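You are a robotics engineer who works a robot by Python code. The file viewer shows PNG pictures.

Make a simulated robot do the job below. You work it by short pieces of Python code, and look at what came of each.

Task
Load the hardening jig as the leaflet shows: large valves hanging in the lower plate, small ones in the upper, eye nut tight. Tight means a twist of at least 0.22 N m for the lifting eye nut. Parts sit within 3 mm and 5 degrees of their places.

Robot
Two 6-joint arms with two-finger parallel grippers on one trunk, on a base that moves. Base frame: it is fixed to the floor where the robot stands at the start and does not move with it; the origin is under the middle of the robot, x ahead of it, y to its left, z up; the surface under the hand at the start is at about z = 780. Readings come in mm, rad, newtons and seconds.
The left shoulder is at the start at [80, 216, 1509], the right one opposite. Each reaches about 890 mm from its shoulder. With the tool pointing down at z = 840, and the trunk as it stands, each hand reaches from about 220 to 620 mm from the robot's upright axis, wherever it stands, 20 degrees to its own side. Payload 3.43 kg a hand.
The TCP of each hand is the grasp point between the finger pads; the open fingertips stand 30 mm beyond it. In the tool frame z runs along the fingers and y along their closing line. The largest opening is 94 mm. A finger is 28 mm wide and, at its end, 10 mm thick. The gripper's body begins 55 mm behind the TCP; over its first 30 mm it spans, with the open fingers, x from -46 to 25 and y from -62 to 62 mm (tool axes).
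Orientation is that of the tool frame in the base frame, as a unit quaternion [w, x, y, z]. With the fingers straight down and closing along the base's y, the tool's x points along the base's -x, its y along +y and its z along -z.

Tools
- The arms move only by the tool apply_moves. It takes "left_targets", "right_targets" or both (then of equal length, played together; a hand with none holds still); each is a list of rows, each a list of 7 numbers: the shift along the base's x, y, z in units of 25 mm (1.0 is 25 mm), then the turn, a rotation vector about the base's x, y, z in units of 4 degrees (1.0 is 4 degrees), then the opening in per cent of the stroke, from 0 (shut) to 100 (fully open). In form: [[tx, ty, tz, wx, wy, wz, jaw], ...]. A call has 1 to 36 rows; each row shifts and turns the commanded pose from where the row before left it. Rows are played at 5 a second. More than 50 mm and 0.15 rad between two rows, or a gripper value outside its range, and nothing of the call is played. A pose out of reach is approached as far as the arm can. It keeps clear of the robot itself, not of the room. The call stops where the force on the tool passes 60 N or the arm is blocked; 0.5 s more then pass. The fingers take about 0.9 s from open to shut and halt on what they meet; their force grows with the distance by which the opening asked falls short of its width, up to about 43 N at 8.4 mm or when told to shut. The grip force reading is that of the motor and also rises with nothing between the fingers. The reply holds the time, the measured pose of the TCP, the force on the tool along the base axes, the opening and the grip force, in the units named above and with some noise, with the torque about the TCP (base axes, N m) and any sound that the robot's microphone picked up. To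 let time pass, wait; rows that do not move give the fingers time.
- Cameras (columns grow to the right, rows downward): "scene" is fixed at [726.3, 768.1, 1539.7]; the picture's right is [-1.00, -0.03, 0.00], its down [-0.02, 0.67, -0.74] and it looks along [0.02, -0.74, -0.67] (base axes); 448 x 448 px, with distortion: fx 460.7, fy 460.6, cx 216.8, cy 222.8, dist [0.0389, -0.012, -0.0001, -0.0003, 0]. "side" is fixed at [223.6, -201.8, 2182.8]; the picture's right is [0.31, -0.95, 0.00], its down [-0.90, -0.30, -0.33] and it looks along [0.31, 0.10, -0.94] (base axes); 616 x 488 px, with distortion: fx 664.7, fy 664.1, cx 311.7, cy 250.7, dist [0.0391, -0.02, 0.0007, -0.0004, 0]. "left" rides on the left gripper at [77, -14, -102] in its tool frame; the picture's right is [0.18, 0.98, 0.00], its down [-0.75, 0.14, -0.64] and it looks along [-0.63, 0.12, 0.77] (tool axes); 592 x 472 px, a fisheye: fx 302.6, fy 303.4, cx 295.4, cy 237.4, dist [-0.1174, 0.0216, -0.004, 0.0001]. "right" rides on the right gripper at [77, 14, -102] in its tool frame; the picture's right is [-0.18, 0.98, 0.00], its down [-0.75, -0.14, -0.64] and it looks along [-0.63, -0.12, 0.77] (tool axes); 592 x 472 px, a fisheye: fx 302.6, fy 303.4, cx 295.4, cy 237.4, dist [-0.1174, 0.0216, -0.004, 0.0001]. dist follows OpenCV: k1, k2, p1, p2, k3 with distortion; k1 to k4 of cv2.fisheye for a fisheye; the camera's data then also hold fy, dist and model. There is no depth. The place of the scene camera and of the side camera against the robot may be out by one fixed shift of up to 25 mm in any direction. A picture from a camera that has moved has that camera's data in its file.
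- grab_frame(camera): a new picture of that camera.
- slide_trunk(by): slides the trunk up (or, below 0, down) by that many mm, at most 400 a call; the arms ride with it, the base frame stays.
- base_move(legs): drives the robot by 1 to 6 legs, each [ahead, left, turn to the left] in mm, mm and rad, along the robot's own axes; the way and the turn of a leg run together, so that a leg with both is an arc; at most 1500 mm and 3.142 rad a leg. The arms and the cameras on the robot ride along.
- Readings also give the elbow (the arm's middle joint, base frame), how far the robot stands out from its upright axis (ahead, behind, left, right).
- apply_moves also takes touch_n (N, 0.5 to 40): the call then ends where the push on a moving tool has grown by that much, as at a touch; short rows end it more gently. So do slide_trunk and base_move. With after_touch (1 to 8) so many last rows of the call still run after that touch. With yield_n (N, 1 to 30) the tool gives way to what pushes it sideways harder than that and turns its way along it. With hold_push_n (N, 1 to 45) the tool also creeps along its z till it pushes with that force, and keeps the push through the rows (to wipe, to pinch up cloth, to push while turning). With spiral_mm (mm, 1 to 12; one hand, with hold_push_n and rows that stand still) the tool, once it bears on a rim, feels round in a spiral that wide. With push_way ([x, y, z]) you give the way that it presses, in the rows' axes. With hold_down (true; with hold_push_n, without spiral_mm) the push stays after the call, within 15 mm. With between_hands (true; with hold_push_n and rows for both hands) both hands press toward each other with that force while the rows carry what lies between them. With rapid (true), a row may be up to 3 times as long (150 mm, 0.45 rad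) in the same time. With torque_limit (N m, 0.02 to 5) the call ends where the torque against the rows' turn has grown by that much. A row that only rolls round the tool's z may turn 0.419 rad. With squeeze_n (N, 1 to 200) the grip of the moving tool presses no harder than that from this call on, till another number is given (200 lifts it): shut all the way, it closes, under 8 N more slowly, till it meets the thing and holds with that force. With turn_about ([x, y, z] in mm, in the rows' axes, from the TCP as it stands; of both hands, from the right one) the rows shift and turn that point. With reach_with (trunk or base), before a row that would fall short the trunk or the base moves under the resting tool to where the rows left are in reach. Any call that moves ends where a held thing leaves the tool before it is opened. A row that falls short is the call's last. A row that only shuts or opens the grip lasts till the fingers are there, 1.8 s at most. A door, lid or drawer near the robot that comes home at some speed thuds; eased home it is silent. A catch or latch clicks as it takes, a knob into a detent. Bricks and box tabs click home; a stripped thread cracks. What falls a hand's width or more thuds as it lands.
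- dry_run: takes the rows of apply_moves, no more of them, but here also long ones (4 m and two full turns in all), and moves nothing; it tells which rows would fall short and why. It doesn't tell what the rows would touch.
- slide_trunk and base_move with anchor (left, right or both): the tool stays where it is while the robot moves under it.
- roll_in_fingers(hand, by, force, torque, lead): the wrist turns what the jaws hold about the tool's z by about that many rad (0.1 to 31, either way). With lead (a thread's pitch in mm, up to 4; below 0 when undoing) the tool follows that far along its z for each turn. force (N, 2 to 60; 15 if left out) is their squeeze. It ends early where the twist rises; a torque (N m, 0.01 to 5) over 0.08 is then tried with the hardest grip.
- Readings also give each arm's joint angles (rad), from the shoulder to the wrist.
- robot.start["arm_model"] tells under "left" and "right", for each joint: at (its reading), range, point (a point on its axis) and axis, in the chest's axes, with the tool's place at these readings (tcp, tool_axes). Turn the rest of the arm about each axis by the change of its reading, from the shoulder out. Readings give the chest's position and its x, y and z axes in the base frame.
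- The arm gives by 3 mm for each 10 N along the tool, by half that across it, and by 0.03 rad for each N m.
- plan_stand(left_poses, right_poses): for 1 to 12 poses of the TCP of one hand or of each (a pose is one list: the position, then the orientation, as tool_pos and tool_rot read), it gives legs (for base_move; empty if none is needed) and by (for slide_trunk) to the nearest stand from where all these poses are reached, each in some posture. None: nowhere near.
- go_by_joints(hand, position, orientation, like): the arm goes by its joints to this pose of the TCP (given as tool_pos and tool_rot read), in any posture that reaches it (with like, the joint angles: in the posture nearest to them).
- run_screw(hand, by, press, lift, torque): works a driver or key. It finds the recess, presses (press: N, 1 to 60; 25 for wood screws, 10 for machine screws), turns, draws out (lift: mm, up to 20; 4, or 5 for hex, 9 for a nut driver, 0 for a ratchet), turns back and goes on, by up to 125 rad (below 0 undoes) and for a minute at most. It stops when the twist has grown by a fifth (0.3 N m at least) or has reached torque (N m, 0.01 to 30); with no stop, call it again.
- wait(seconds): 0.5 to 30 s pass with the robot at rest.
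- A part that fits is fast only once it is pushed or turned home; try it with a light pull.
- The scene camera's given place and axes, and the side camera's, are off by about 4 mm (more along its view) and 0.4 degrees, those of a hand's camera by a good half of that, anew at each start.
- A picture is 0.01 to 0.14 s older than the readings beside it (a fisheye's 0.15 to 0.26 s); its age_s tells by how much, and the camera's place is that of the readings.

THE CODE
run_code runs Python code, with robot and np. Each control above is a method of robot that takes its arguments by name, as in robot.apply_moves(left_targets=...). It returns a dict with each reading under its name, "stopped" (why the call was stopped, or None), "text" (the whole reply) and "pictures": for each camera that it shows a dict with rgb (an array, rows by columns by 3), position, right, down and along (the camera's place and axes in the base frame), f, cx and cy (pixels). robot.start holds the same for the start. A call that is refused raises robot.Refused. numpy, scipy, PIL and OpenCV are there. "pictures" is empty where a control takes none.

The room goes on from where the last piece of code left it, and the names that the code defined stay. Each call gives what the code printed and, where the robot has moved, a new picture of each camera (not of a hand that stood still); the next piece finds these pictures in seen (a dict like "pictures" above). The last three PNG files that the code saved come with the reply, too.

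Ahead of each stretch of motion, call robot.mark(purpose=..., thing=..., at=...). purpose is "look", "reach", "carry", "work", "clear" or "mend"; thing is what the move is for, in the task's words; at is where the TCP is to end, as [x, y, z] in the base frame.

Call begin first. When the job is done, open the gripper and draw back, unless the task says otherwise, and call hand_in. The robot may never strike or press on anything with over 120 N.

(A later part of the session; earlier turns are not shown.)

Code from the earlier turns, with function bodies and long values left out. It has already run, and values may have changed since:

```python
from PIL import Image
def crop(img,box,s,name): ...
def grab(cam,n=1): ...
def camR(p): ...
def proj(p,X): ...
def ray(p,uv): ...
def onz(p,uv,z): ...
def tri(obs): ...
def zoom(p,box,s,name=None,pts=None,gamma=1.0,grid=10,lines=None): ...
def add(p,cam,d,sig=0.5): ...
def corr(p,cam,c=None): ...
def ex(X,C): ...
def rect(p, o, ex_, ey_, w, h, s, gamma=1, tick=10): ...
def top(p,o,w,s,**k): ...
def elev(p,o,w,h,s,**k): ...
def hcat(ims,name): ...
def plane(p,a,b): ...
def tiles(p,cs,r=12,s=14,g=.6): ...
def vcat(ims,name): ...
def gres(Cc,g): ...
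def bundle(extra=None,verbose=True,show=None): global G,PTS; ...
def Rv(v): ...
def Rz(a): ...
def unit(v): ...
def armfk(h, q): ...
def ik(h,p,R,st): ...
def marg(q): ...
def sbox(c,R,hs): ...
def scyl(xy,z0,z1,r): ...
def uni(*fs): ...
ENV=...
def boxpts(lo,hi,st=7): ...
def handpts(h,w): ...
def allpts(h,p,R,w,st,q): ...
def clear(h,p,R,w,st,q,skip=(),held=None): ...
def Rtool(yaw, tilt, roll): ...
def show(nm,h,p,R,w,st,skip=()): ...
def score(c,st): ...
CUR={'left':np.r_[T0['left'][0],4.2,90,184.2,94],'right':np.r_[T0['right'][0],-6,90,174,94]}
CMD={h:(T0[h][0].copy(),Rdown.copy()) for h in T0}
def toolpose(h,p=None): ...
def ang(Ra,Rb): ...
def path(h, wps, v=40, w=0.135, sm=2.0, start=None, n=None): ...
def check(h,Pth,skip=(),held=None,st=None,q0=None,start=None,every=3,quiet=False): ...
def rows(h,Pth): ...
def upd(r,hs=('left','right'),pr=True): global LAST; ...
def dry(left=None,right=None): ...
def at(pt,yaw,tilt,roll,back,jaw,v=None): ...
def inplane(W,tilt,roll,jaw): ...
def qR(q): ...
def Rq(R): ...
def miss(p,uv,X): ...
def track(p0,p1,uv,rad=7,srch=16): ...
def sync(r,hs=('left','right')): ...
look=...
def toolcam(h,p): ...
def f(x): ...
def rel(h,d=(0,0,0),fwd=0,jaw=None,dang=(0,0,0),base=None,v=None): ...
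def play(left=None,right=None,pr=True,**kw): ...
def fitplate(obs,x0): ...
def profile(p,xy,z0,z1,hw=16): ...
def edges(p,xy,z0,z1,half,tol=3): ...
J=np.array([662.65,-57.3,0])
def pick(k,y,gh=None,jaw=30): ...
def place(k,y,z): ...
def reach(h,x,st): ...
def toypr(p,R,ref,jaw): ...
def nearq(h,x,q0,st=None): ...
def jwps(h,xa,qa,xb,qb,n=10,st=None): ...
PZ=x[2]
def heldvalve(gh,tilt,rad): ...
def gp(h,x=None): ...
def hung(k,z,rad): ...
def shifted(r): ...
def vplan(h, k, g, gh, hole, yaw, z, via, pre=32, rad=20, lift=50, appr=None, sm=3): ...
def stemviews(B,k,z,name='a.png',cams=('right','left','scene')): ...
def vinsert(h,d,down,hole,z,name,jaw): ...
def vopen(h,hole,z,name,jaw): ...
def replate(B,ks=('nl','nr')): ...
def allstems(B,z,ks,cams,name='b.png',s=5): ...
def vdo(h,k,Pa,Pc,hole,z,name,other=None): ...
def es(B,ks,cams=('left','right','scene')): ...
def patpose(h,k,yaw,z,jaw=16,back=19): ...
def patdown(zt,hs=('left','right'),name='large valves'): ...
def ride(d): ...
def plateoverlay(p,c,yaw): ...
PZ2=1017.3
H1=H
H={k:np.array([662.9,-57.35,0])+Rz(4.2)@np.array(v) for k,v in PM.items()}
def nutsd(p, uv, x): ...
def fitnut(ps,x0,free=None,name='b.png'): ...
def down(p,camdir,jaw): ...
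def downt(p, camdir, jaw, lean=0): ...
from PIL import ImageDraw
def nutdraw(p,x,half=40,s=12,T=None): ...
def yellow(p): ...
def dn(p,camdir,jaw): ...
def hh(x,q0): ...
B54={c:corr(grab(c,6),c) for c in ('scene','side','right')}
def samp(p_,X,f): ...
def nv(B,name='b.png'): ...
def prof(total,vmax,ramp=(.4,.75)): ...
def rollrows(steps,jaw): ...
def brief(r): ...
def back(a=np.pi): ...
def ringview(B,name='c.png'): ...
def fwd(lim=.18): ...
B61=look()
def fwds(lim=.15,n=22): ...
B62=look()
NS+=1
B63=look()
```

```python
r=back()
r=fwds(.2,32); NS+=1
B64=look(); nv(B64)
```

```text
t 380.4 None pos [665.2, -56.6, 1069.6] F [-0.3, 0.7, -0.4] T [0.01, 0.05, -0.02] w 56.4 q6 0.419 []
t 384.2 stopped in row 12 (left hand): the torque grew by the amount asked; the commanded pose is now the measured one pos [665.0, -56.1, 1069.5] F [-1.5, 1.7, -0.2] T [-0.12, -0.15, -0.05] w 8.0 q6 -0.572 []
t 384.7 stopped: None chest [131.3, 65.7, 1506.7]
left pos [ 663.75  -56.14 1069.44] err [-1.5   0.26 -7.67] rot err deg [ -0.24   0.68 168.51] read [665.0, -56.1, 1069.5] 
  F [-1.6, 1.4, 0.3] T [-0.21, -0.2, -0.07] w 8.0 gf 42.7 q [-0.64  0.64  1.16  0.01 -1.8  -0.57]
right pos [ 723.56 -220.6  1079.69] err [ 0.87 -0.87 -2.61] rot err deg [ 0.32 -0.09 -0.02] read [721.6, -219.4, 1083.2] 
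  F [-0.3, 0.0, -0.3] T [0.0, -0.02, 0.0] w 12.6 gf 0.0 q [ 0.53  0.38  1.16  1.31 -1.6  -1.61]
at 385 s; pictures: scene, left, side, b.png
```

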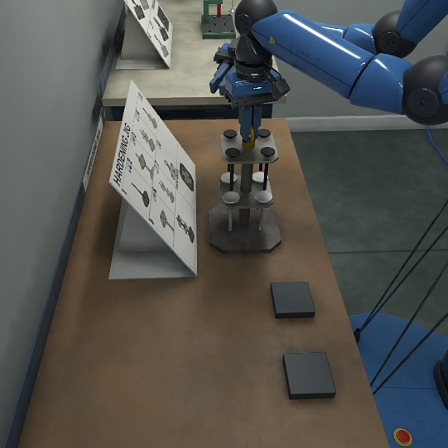

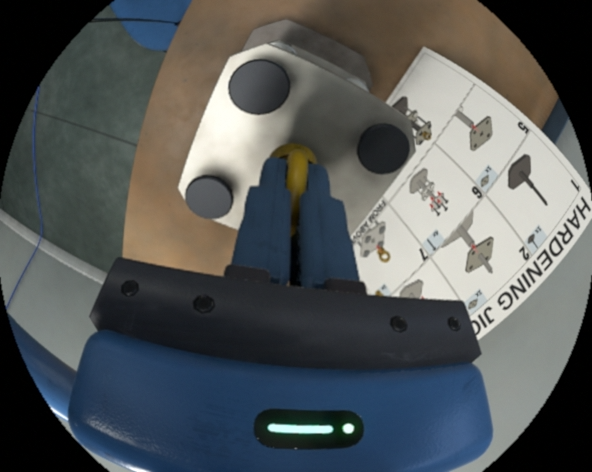

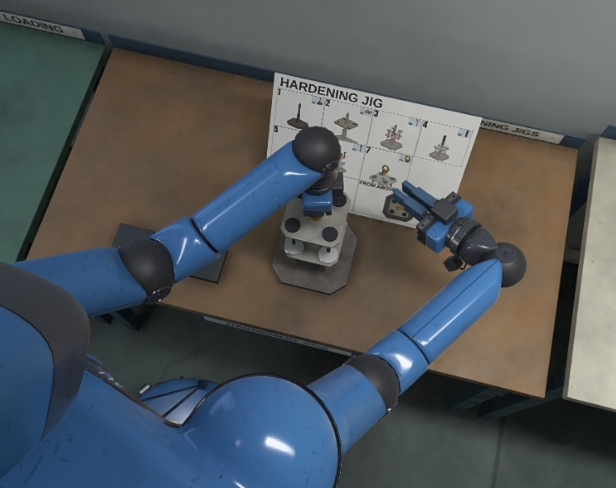

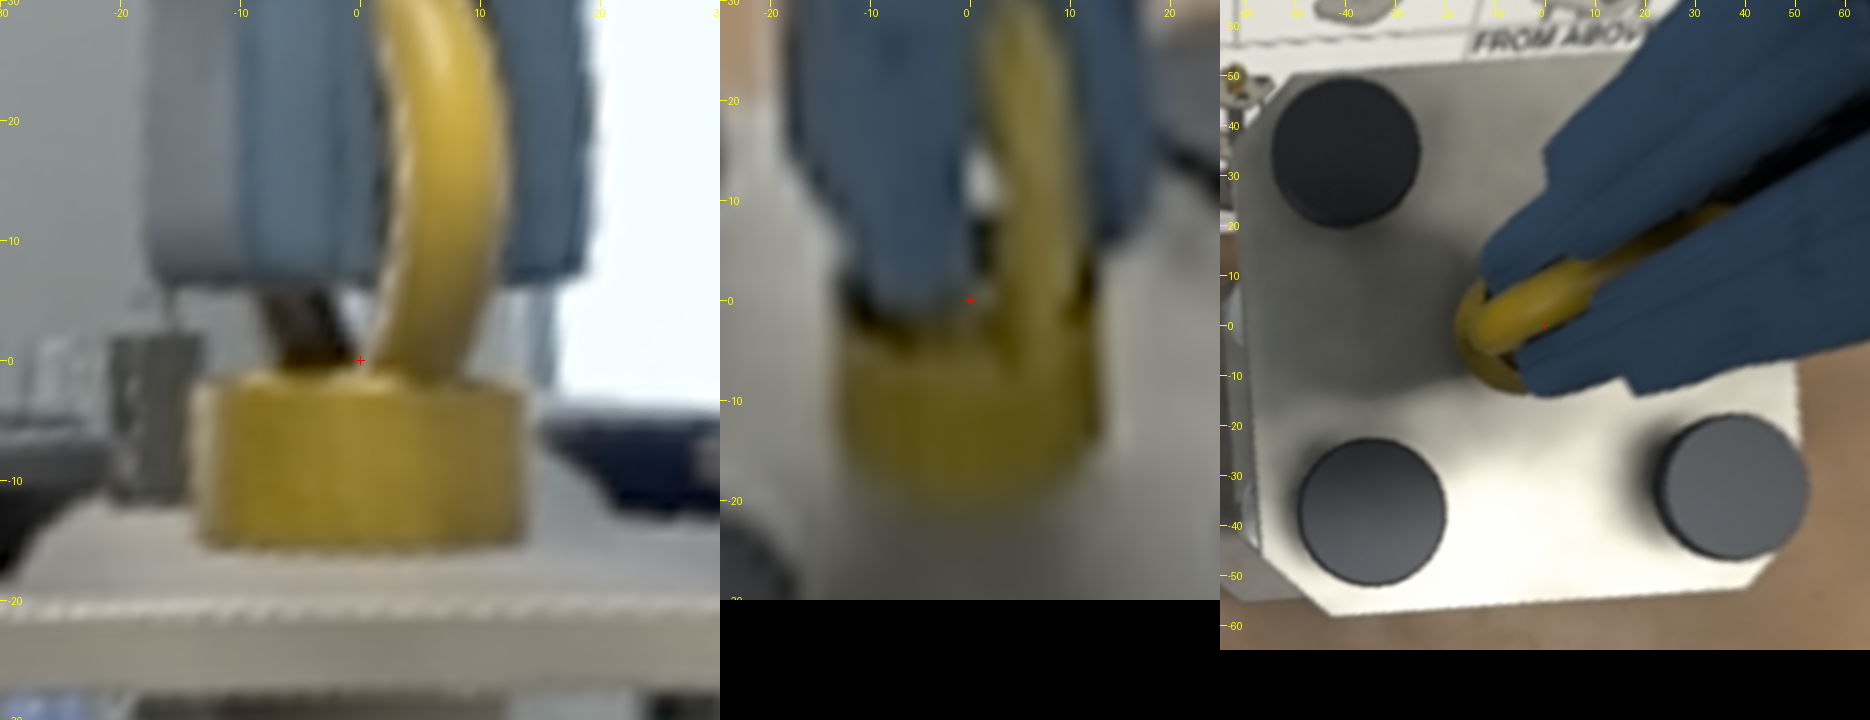

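```python
def tz(n=8):
    v=[]
    for i in range(n):
        g_=robot.grab_frame(camera='left')
        if 'left_torque' in g_: v.append(g_['left_torque'][2])
    return np.round(np.mean(v),3) if v else None
print('rest',tz())
for i in range(5):
    r=robot.apply_moves(left_targets=rollrows([.012,.012],0),torque_limit=.4); brief(r); t_=tz(); t_=r['left_torque'][2] if t_ is None else t_; print('Tz',t_)
    if r['stopped'] or t_>=.3: break
B65=look(); nv(B65)
hcat([top(B['side'],[*J[:2],795],220,3.5) for B in (B54,B65)],'c.png')
```

```text
rest None
t 385.2 None pos [665.0, -56.1, 1069.5] F [-1.0, -0.3, 1.6] T [0.19, 0.16, 0.2] w 8.0 q6 -0.581 []
Tz 0.2
t 386.2 None pos [665.0, -56.1, 1069.5] F [0.8, 0.9, -0.6] T [-0.28, -0.24, 0.18] w 8.0 q6 -0.613 []
Tz 0.18
t 386.8 None pos [665.0, -56.1, 1069.5] F [2.7, -0.1, -0.7] T [0.29, 0.18, 0.25] w 8.0 q6 -0.628 []
Tz 0.25
t 387.5 None pos [665.0, -56.1, 1069.5] F [0.6, 1.5, -0.3] T [-0.22, -0.2, 0.24] w 8.0 q6 -0.658 []
Tz 0.24
t 388.1 None pos [665.0, -56.1, 1069.5] F [2.5, 0.3, 0.4] T [0.01, 0.05, 0.24] w 8.0 q6 -0.677 []
Tz 0.24
t 388.6 stopped: None chest [132.0, 65.6, 1506.0]
left pos [ 663.92  -56.43 1071.55] err [-1.33 -0.03 -5.56] rot err deg [ -0.47   0.63 162.3 ] read [664.9, -56.1, 1069.5] 
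  F [2.3, 0.0, -1.5] T [0.21, 0.2, 0.23] w 8.0 gf 42.5 q [-0.64  0.64  1.17  0.   -1.8  -0.68]
right pos [ 724.19 -220.6  1079.25] err [ 1.5  -0.87 -3.04] rot err deg [ 0.32 -0.05 -0.02] read [721.8, -219.1, 1082.9] 
  F [-0.4, 0.1, 0.2] T [0.0, 0.03, -0.01] w 12.6 gf 0.0 q [ 0.53  0.38  1.16  1.31 -1.6  -1.61]
at 389 s; pictures: scene, left, side, b.png, c.png
```

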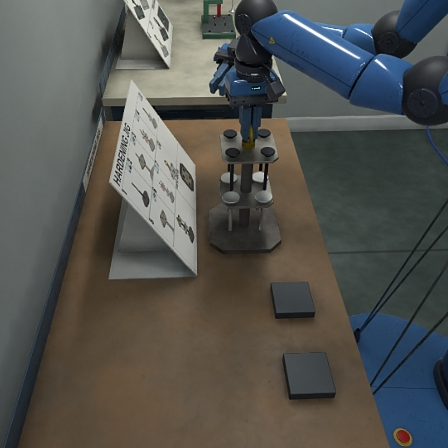

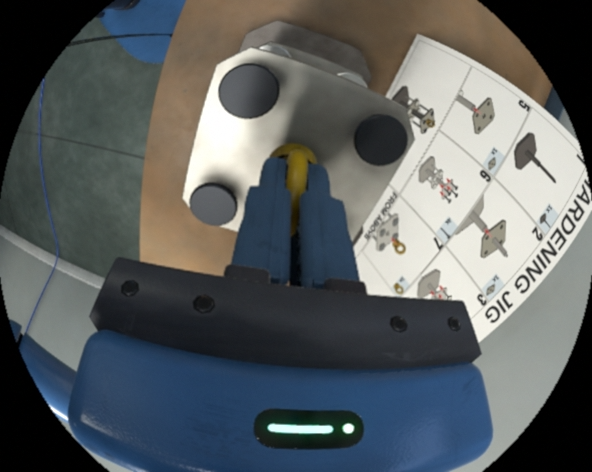

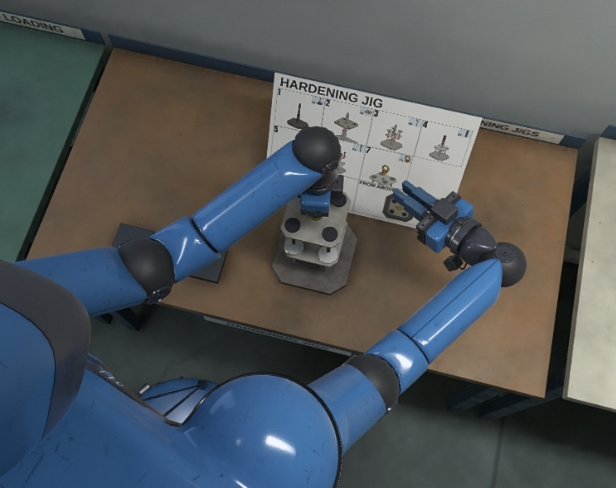

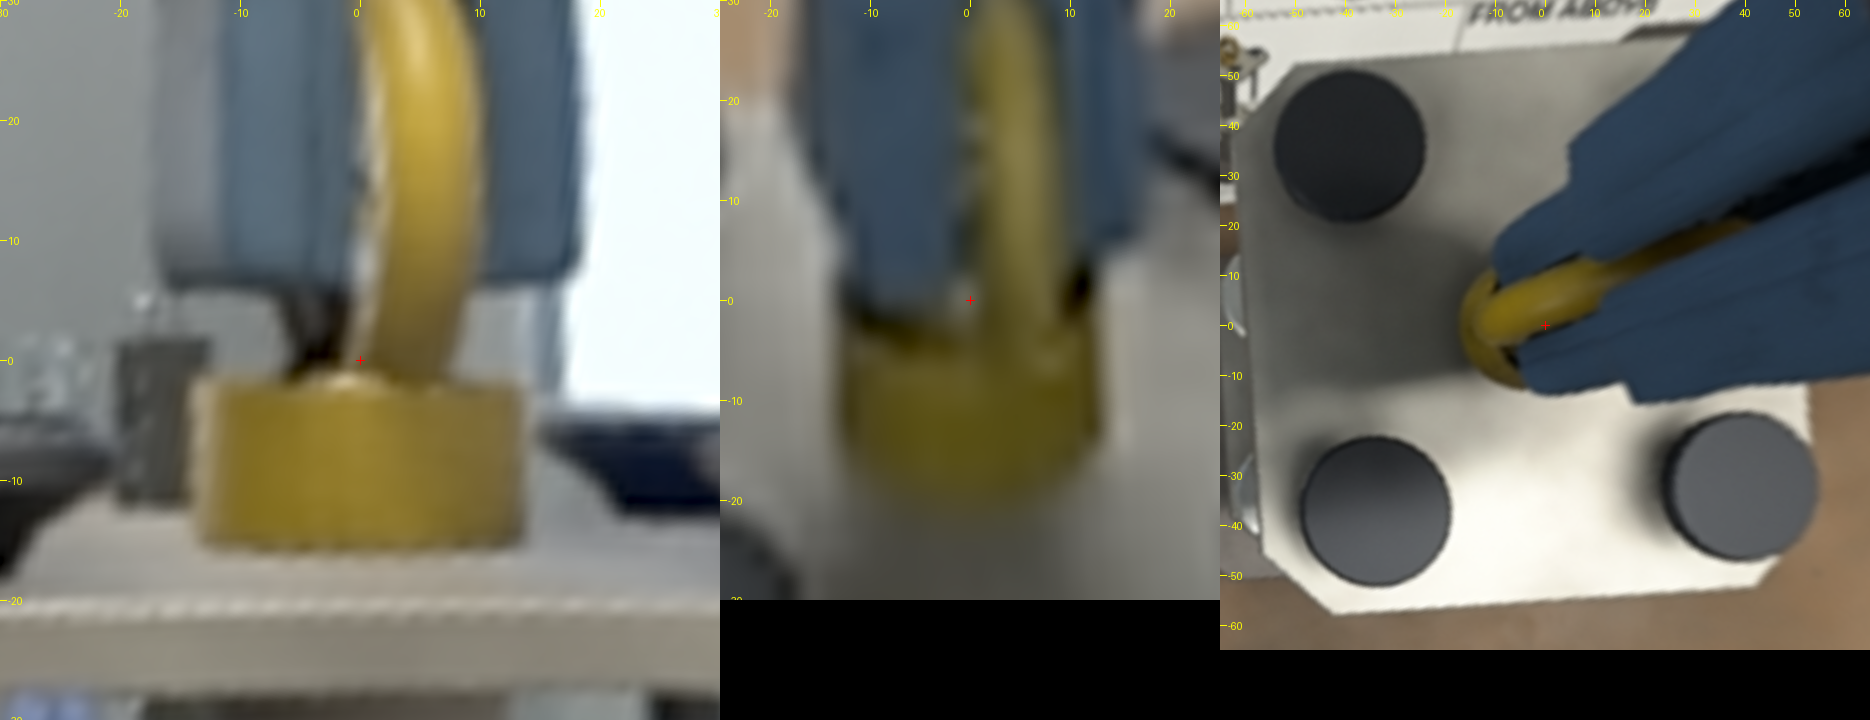

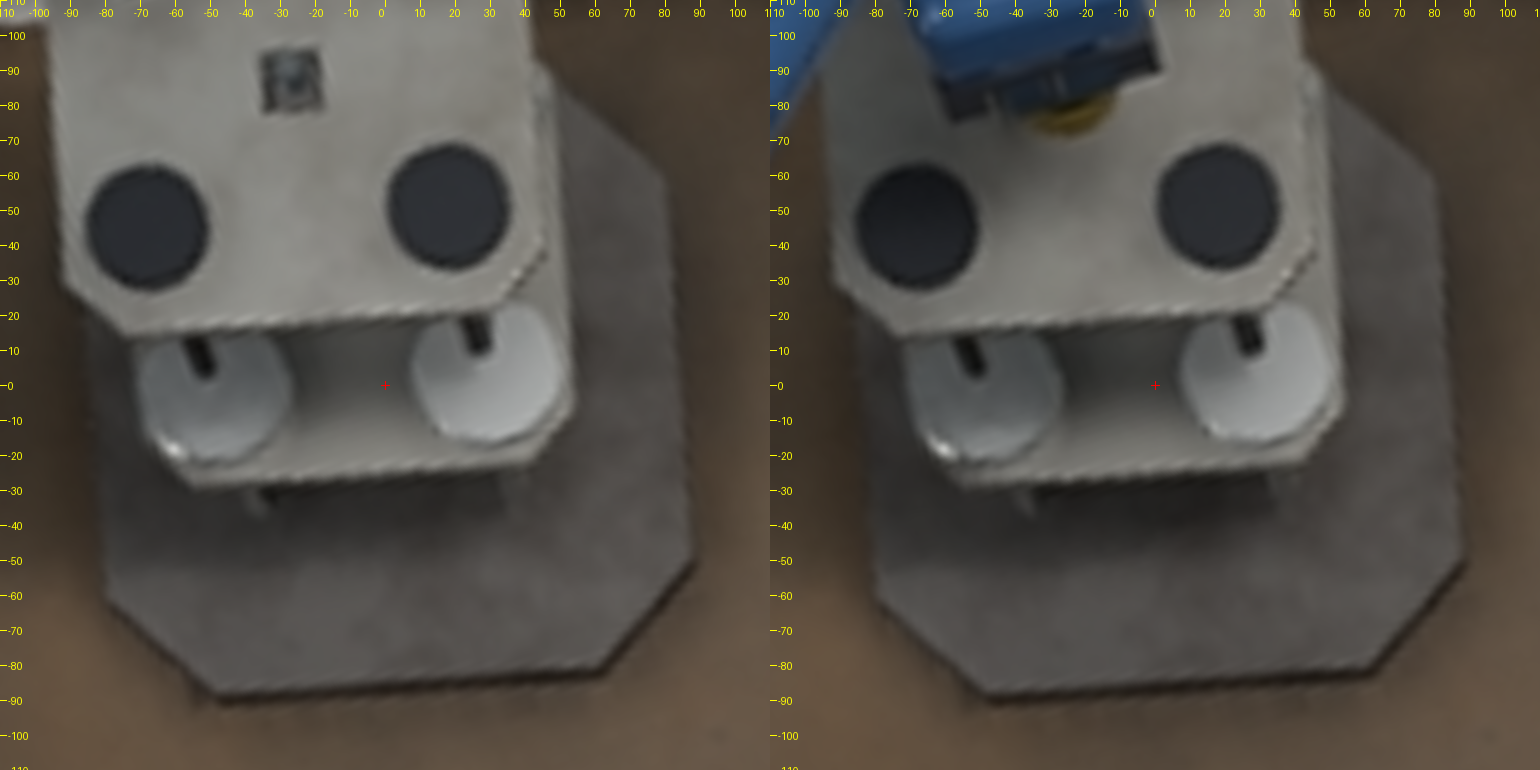

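```python
r=robot.apply_moves(left_targets=rollrows([.03]*6,0),torque_limit=.18); brief(r)
print([robot.wait(seconds=.5)['left_torque'][2] for i in range(3)])
B66=look(); hcat([top(B['side'],[*J[:2],795],220,3.5) for B in (B54,B66)],'c.png')
```

```text
t 391.3 stopped in row 6 (left hand): the torque grew by the amount asked; the commanded pose is now the measured one pos [664.9, -56.1, 1069.5] F [1.7, 1.2, -0.6] T [0.04, -0.04, -0.1] w 8.0 q6 -0.834 []
[-0.1, -0.07, -0.06]
t 393.3 stopped: None chest [132.0, 65.7, 1506.0]
left pos [ 664.98  -56.31 1071.01] err [-0.27  0.09 -6.1 ] rot err deg [ -0.28   0.55 153.54] read [664.9, -56.2, 1069.5] 
  F [1.6, 0.3, 0.4] T [-0.38, -0.08, -0.03] w 8.0 gf 42.9 q [-0.64  0.64  1.17  0.01 -1.8  -0.83]
right pos [ 724.19 -220.6  1079.25] err [ 1.5  -0.87 -3.05] rot err deg [ 0.32 -0.05 -0.03] read [721.9, -219.1, 1082.9] 
  F [0.7, 0.3, 0.3] T [0.0, 0.0, -0.02] w 12.6 gf 0.1 q [ 0.53  0.38  1.16  1.31 -1.6  -1.61]
at 393 s; pictures: scene, left, side, c.png
```

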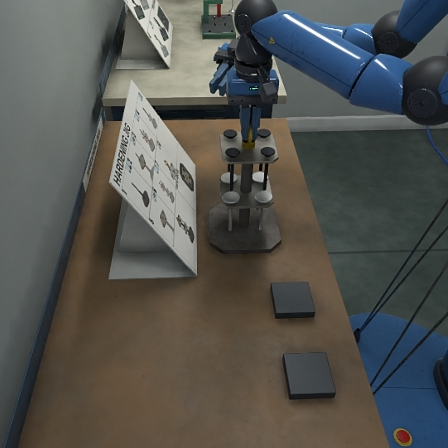

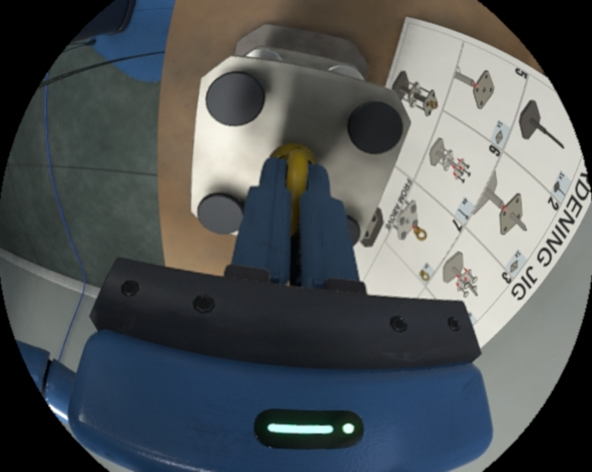

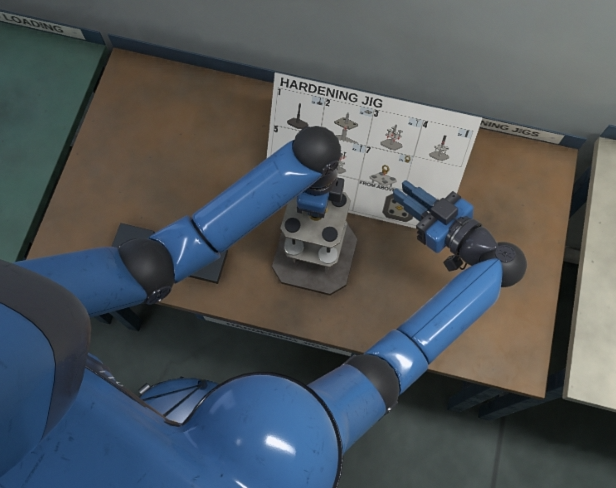

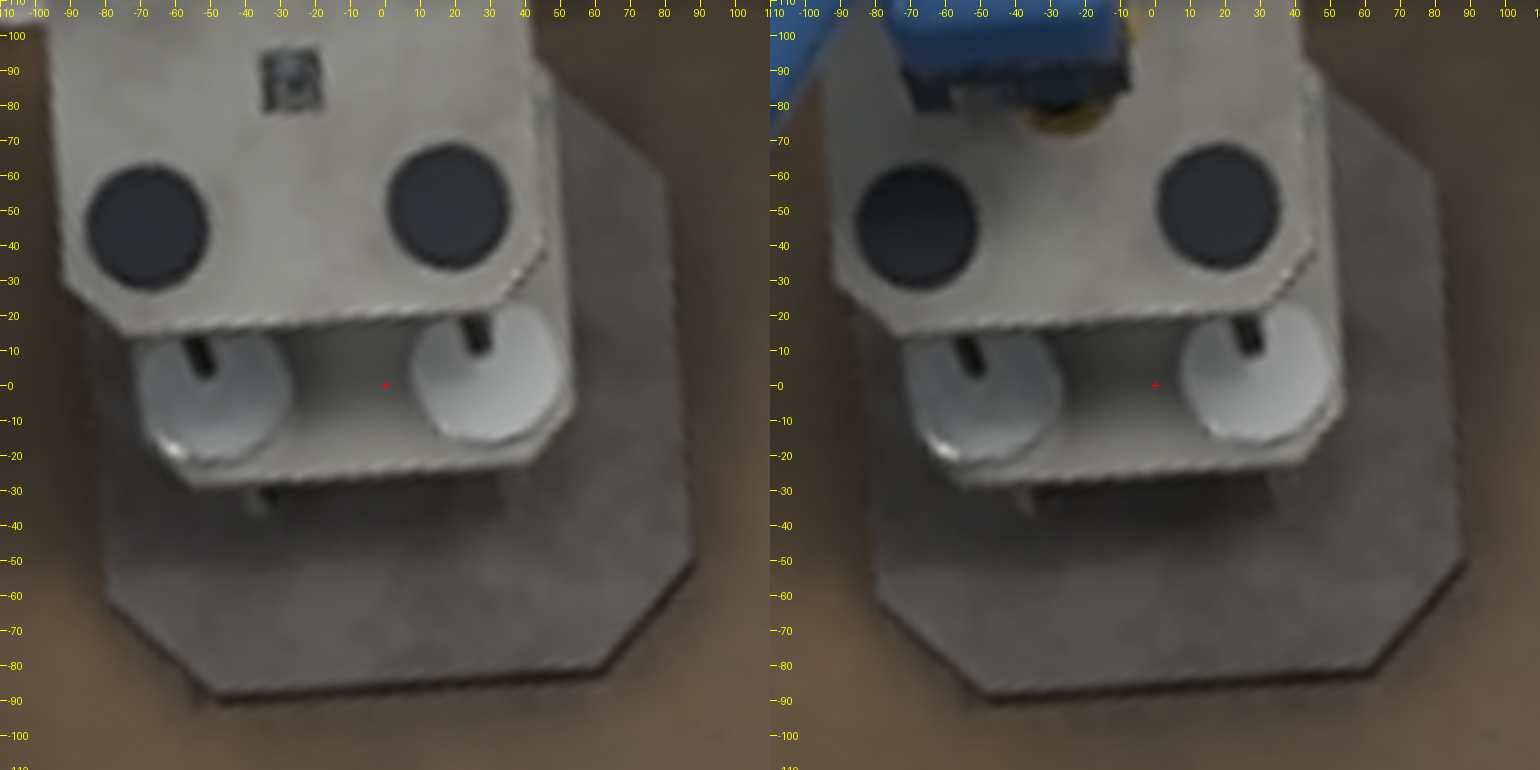

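```python
CUR['left']=dn([664.9,-56.2,1069.7],95.5,0); CMD['left']=(CUR['left'][:3].copy(),Rtool(*CUR['left'][3:6]))
o=rel('left',jaw=56); u=rel('left',(0,0,52),base=o,v=16); e=rel('left',(75,165,62),base=o,jaw=80)
PL=path('left',[u,e],v=30,sm=2,start=o); PR=path('right',[rel('right',fwd=-70,jaw=80)],v=12,sm=2,n=len(PL))
ENV['nut']=scyl(J,1017,1069,8)
check('left',PL,start=o,every=2); check('right',PR,quiet=True)
robot.mark(purpose='clear',thing='eye nut',at=e[:3].tolist())
r=play(left=[o],pr=False); print(r['left_grip_width'])
r=play(left=PL,right=PR)
B67=look()
hcat([elev(B67['scene'],J+[0,0,930],220,380,2.4,gamma=.7),top(B67['side'],[*J[:2],1017],220,3.5),elev(B67['right'],J+[2,0,990],160,200,4,gamma=.7)],'b.png')
```

```text
0 [ 665  -56 1074  -42   90  222   56] [-0.64  0.64  1.17  0.   -1.81 -0.84]
2 [ 665  -56 1099  -42   90  222   56] [-0.64  0.66  1.22  0.   -1.88 -0.84]
4 [ 671  -42 1121  -42   90  222   58] [-0.61  0.66  1.28  0.   -1.95 -0.86]
6 [ 694    7 1126  -42   90  222   65] [-0.51  0.65  1.33  0.   -1.98 -0.96]
8 [ 717   58 1129  -42   90  222   73] [-0.41  0.64  1.35  0.   -1.99 -1.06]
10 [ 737  102 1131  -42   90  222   79] [-0.33  0.65  1.34  0.   -1.99 -1.15]
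11 [ 740  109 1132  -42   90  222   80] [-0.31  0.66  1.33  0.   -1.99 -1.16]
left 12 rows; joint margin 0.02 max dq 0.05 closest [(14, 'u_fl', 'fing', 0), (15, 'u_nl', 'fing', 0), (15, 'u_nr', 'fing', 0), (16, 'u_fr', 'fing', 0), (18, 'nut', 'fing', 0)]
right 12 rows; joint margin 0.26 max dq 0.02 closest [(90, 'A', 'fing', 0), (92, 'u_fr', 'fing', 0), (119, 'u_nr', 'fing', 1), (133, 'nut', 'fing', 0), (141, 'post', 'fing', 0)]
55.9
t 397.8 stopped: None chest [131.8, 64.2, 1507.5]
left pos [ 739.76  108.33 1132.1 ] err [-0.14 -0.47  0.4 ] rot err deg [-0.59 -0.08  0.07] read [739.7, 108.4, 1131.7] 
  F [1.3, 0.5, -0.3] T [-0.01, 0.03, 0.0] w 78.7 gf 0.0 q [-0.31  0.65  1.34  0.01 -1.99 -1.16]
right pos [ 690.34 -278.77 1099.44] err [-0.9   0.81 -0.98] rot err deg [ 0.36  0.02 -0.31] read [689.9, -279.0, 1102.6] 
  F [0.6, 0.2, 0.3] T [0.03, 0.01, -0.04] w 78.7 gf 0.1 q [ 0.67  0.39  1.2   1.31 -1.75 -1.6 ]
  > left joints allow a turn about the tool's z of: [1.745, -4.014]
  > right joints allow a turn about the tool's z of: [4.538, -1.396]
t 398.3 stopped: None chest [131.8, 64.4, 1507.5]
left pos [ 739.73  107.97 1132.19] err [-0.17 -0.83  0.49] rot err deg [-0.57 -0.11  0.07] read [739.6, 108.2, 1131.8] 
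  F [0.2, 0.1, -0.4] T [0.0, 0.0, 0.0] w 78.7 gf 0.1 q [-0.31  0.65  1.34  0.01 -1.99 -1.16]
right pos [ 688.99 -278.33 1099.42] err [-2.24  1.25 -1.  ] rot err deg [ 0.63  0.   -0.18] read [690.2, -279.2, 1103.1] 
  F [-0.1, 1.0, 1.5] T [0.0, 0.0, 0.01] w 78.7 gf 0.0 q [ 0.67  0.39  1.19  1.31 -1.75 -1.6 ]
at 398 s; pictures: scene, right, left, side, b.png
```

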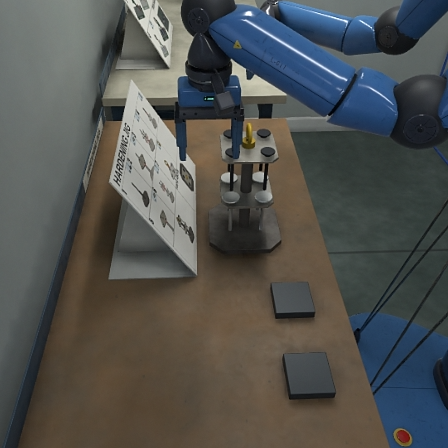

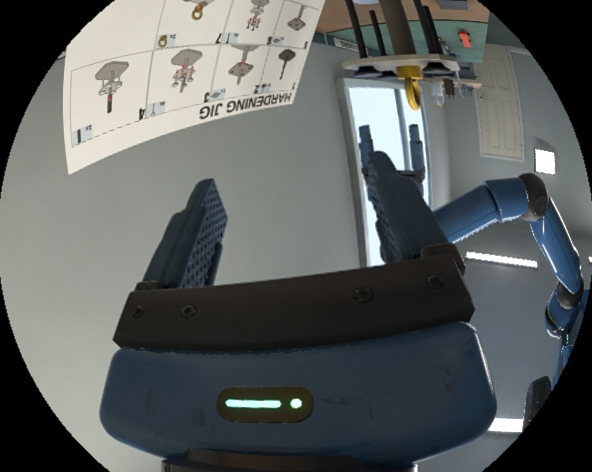

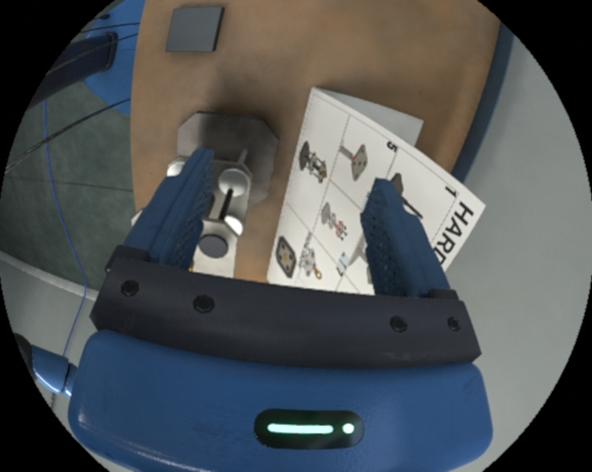

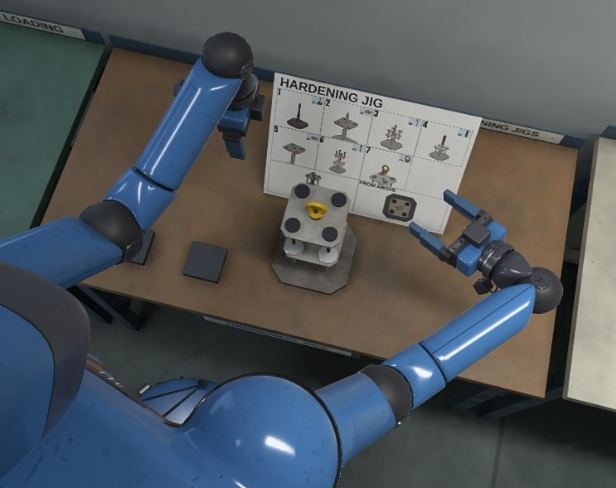

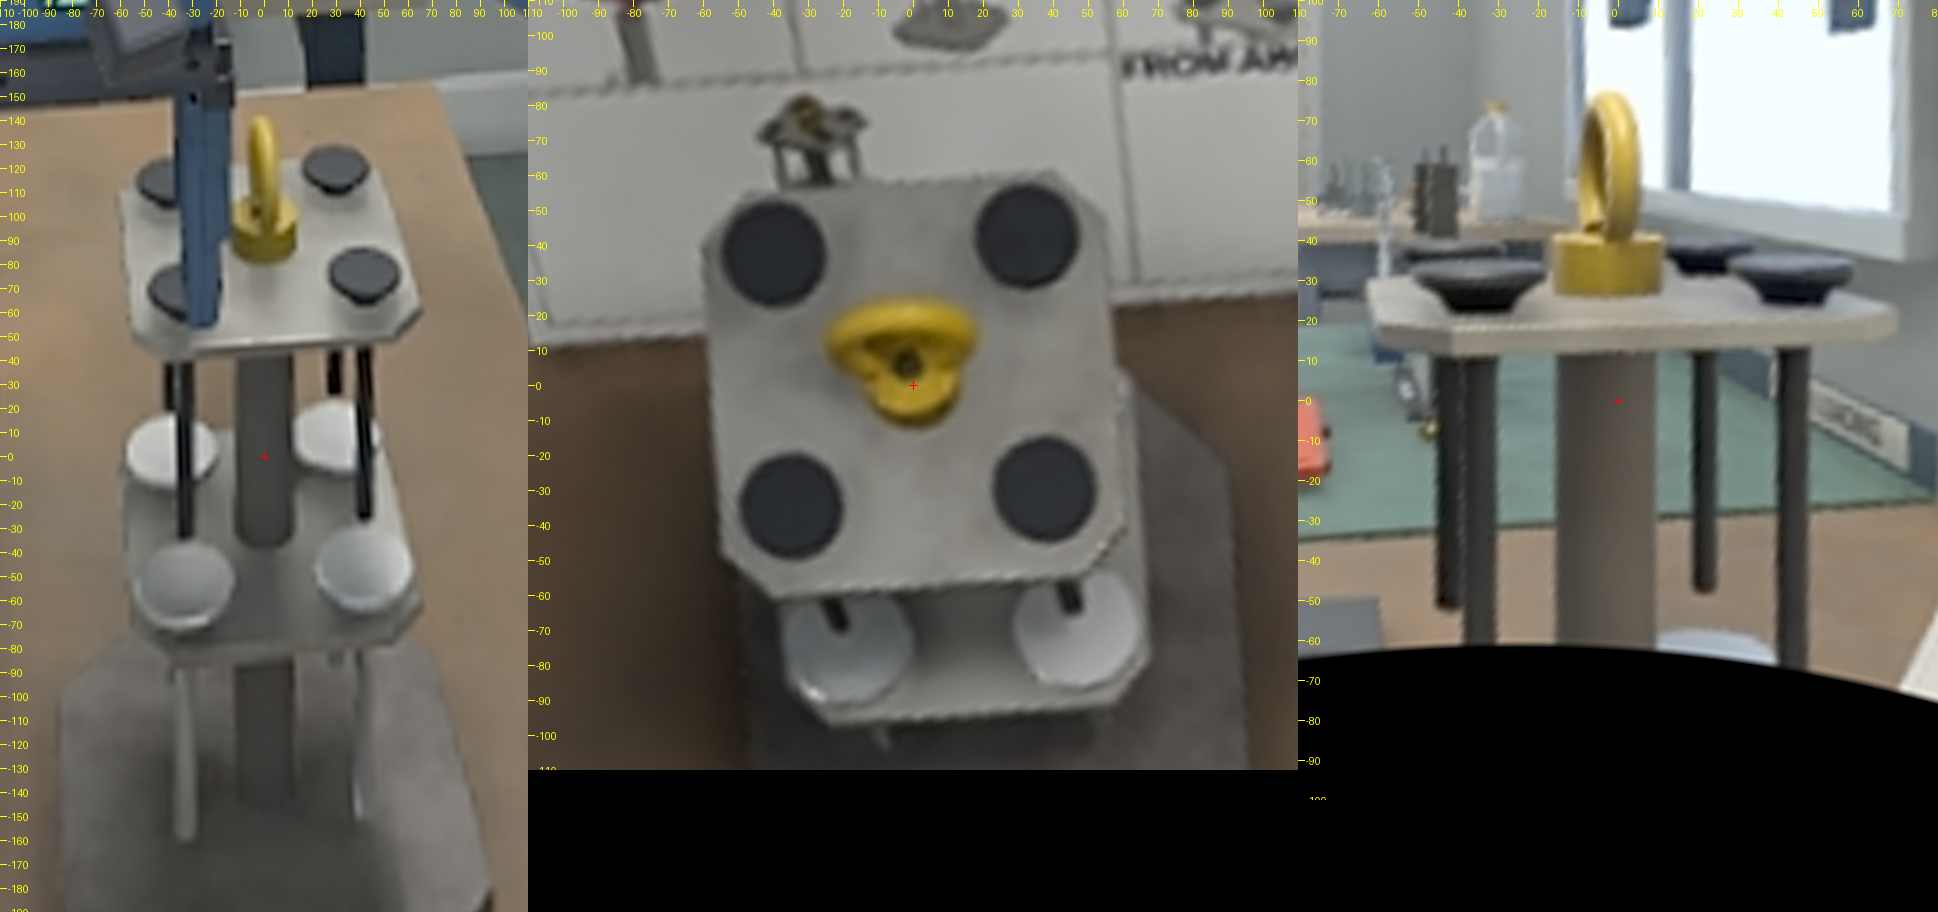

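```python
up_=np.array([918-790,0,1044-782.]); L_=np.linalg.norm(up_); up_/=L_
hcat([rect(B['left' if i else 'side'],[854,-95,913],(0,-1,0),up_,450,320,2,gamma=.9,tick=100) for i,B in enumerate((B67,B64))],'b.png')
ims=[]
for c,bx in (('side',(265,175,365,300)),('scene',(200,115,295,255))):
    p=B67[c]; s=7; im=Image.fromarray((255*(np.clip(p['rgbf'],0,255)/255)**.65).astype(np.uint8)).crop(bx).resize(((bx[2]-bx[0])*s,(bx[3]-bx[1])*s),Image.BICUBIC); dr=ImageDraw.Draw(im)
    for k in ('fl','fr','nl','nr'):
        for Hh,z,col in ((H,PZ2,'red'),(H1,PZ,'cyan')):
            for zz in (z+10,z-89):
                a,b=(proj(p,Hh[k]*[1,1,0]+[0,0,zz])[0]-bx[:2]+.5)*s; dr.ellipse([a-2,b-2,a+2,b+2],fill=col)
    ims.append(im)
hcat(ims,'c.png')
```

```text
at 398 s; pictures: b.png, c.png
```

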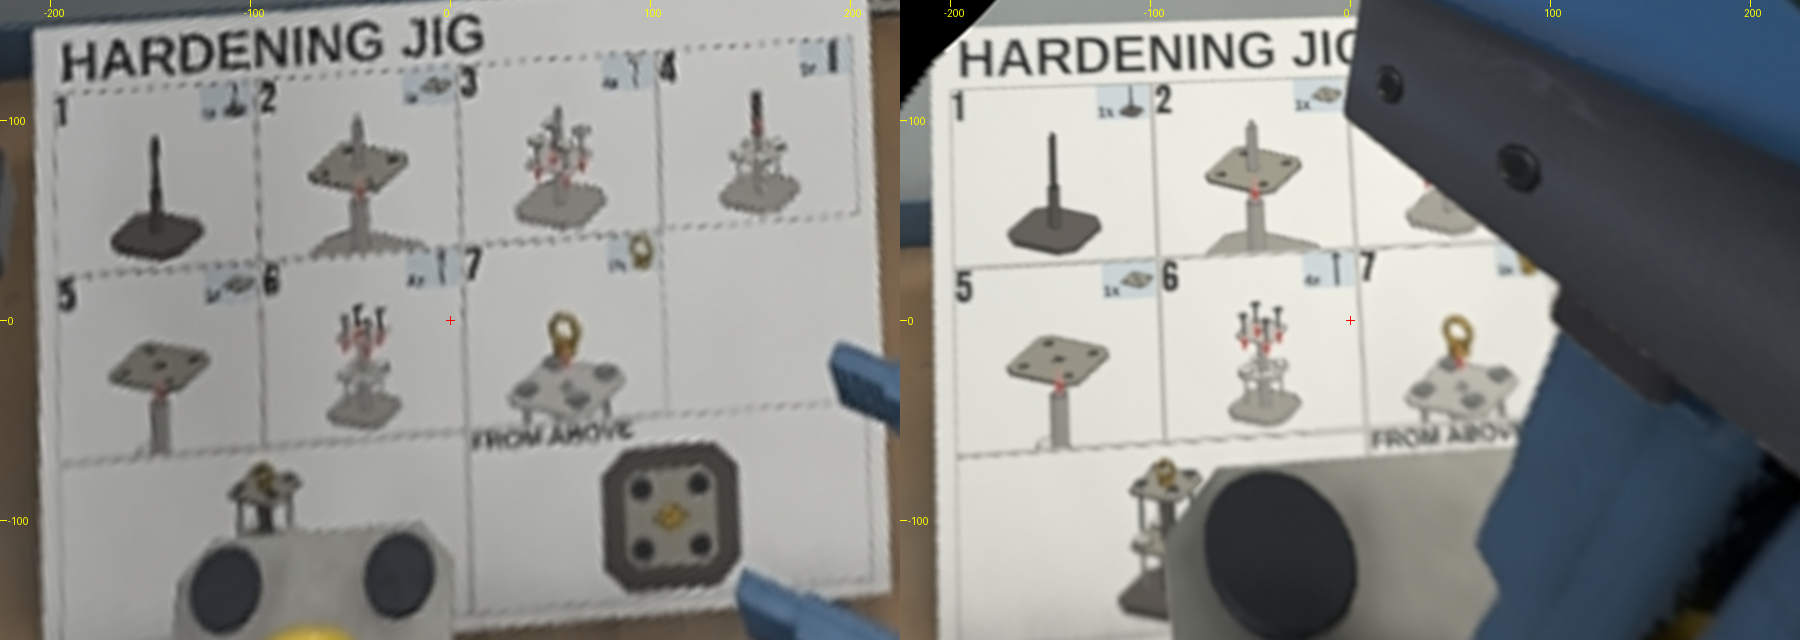

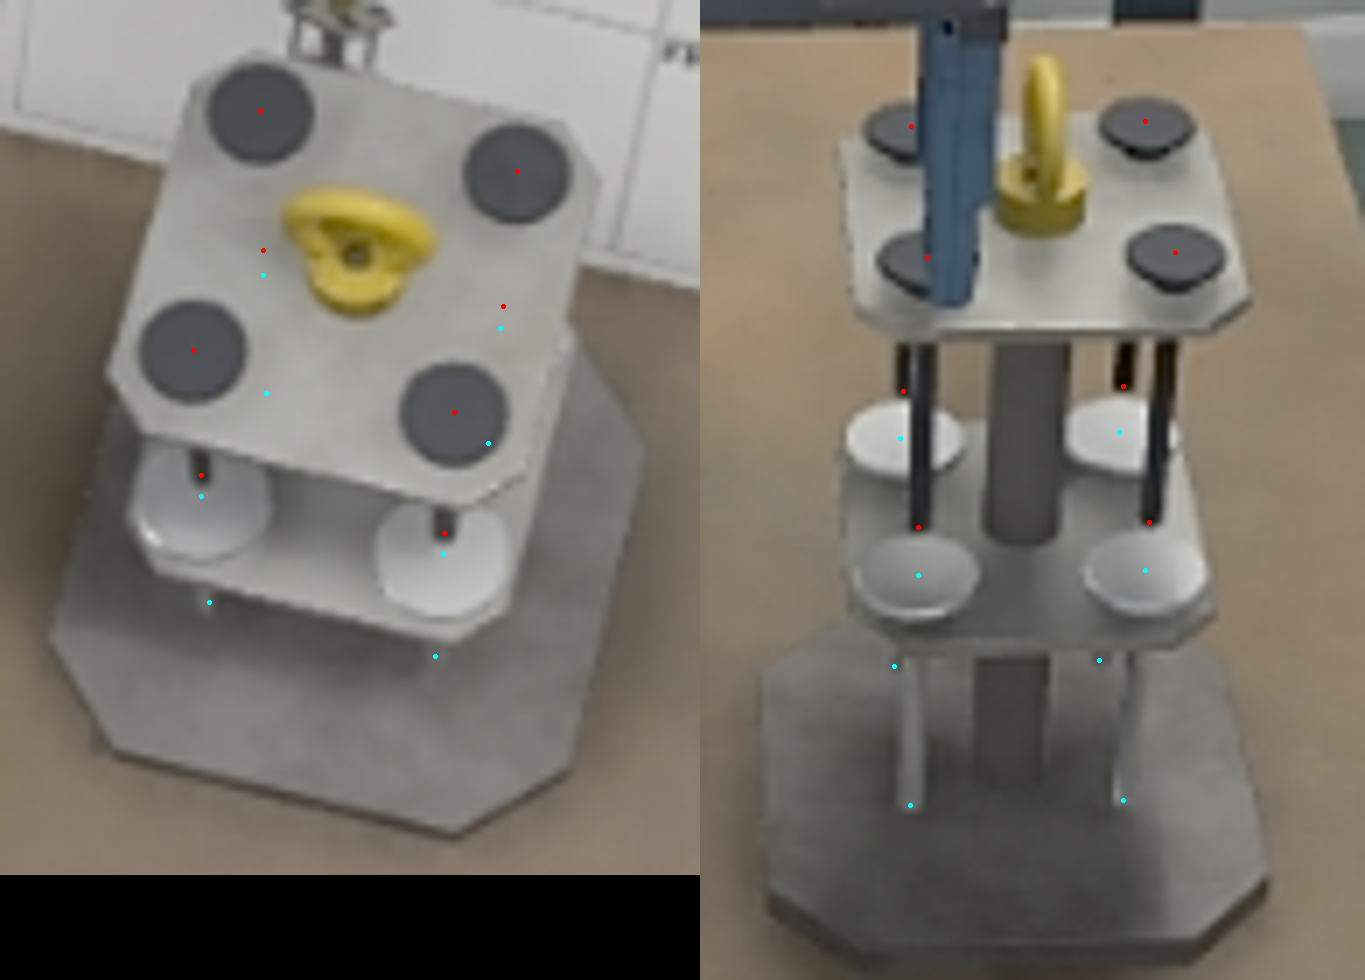

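Request:
hand_in()

```text
Handed in.
```

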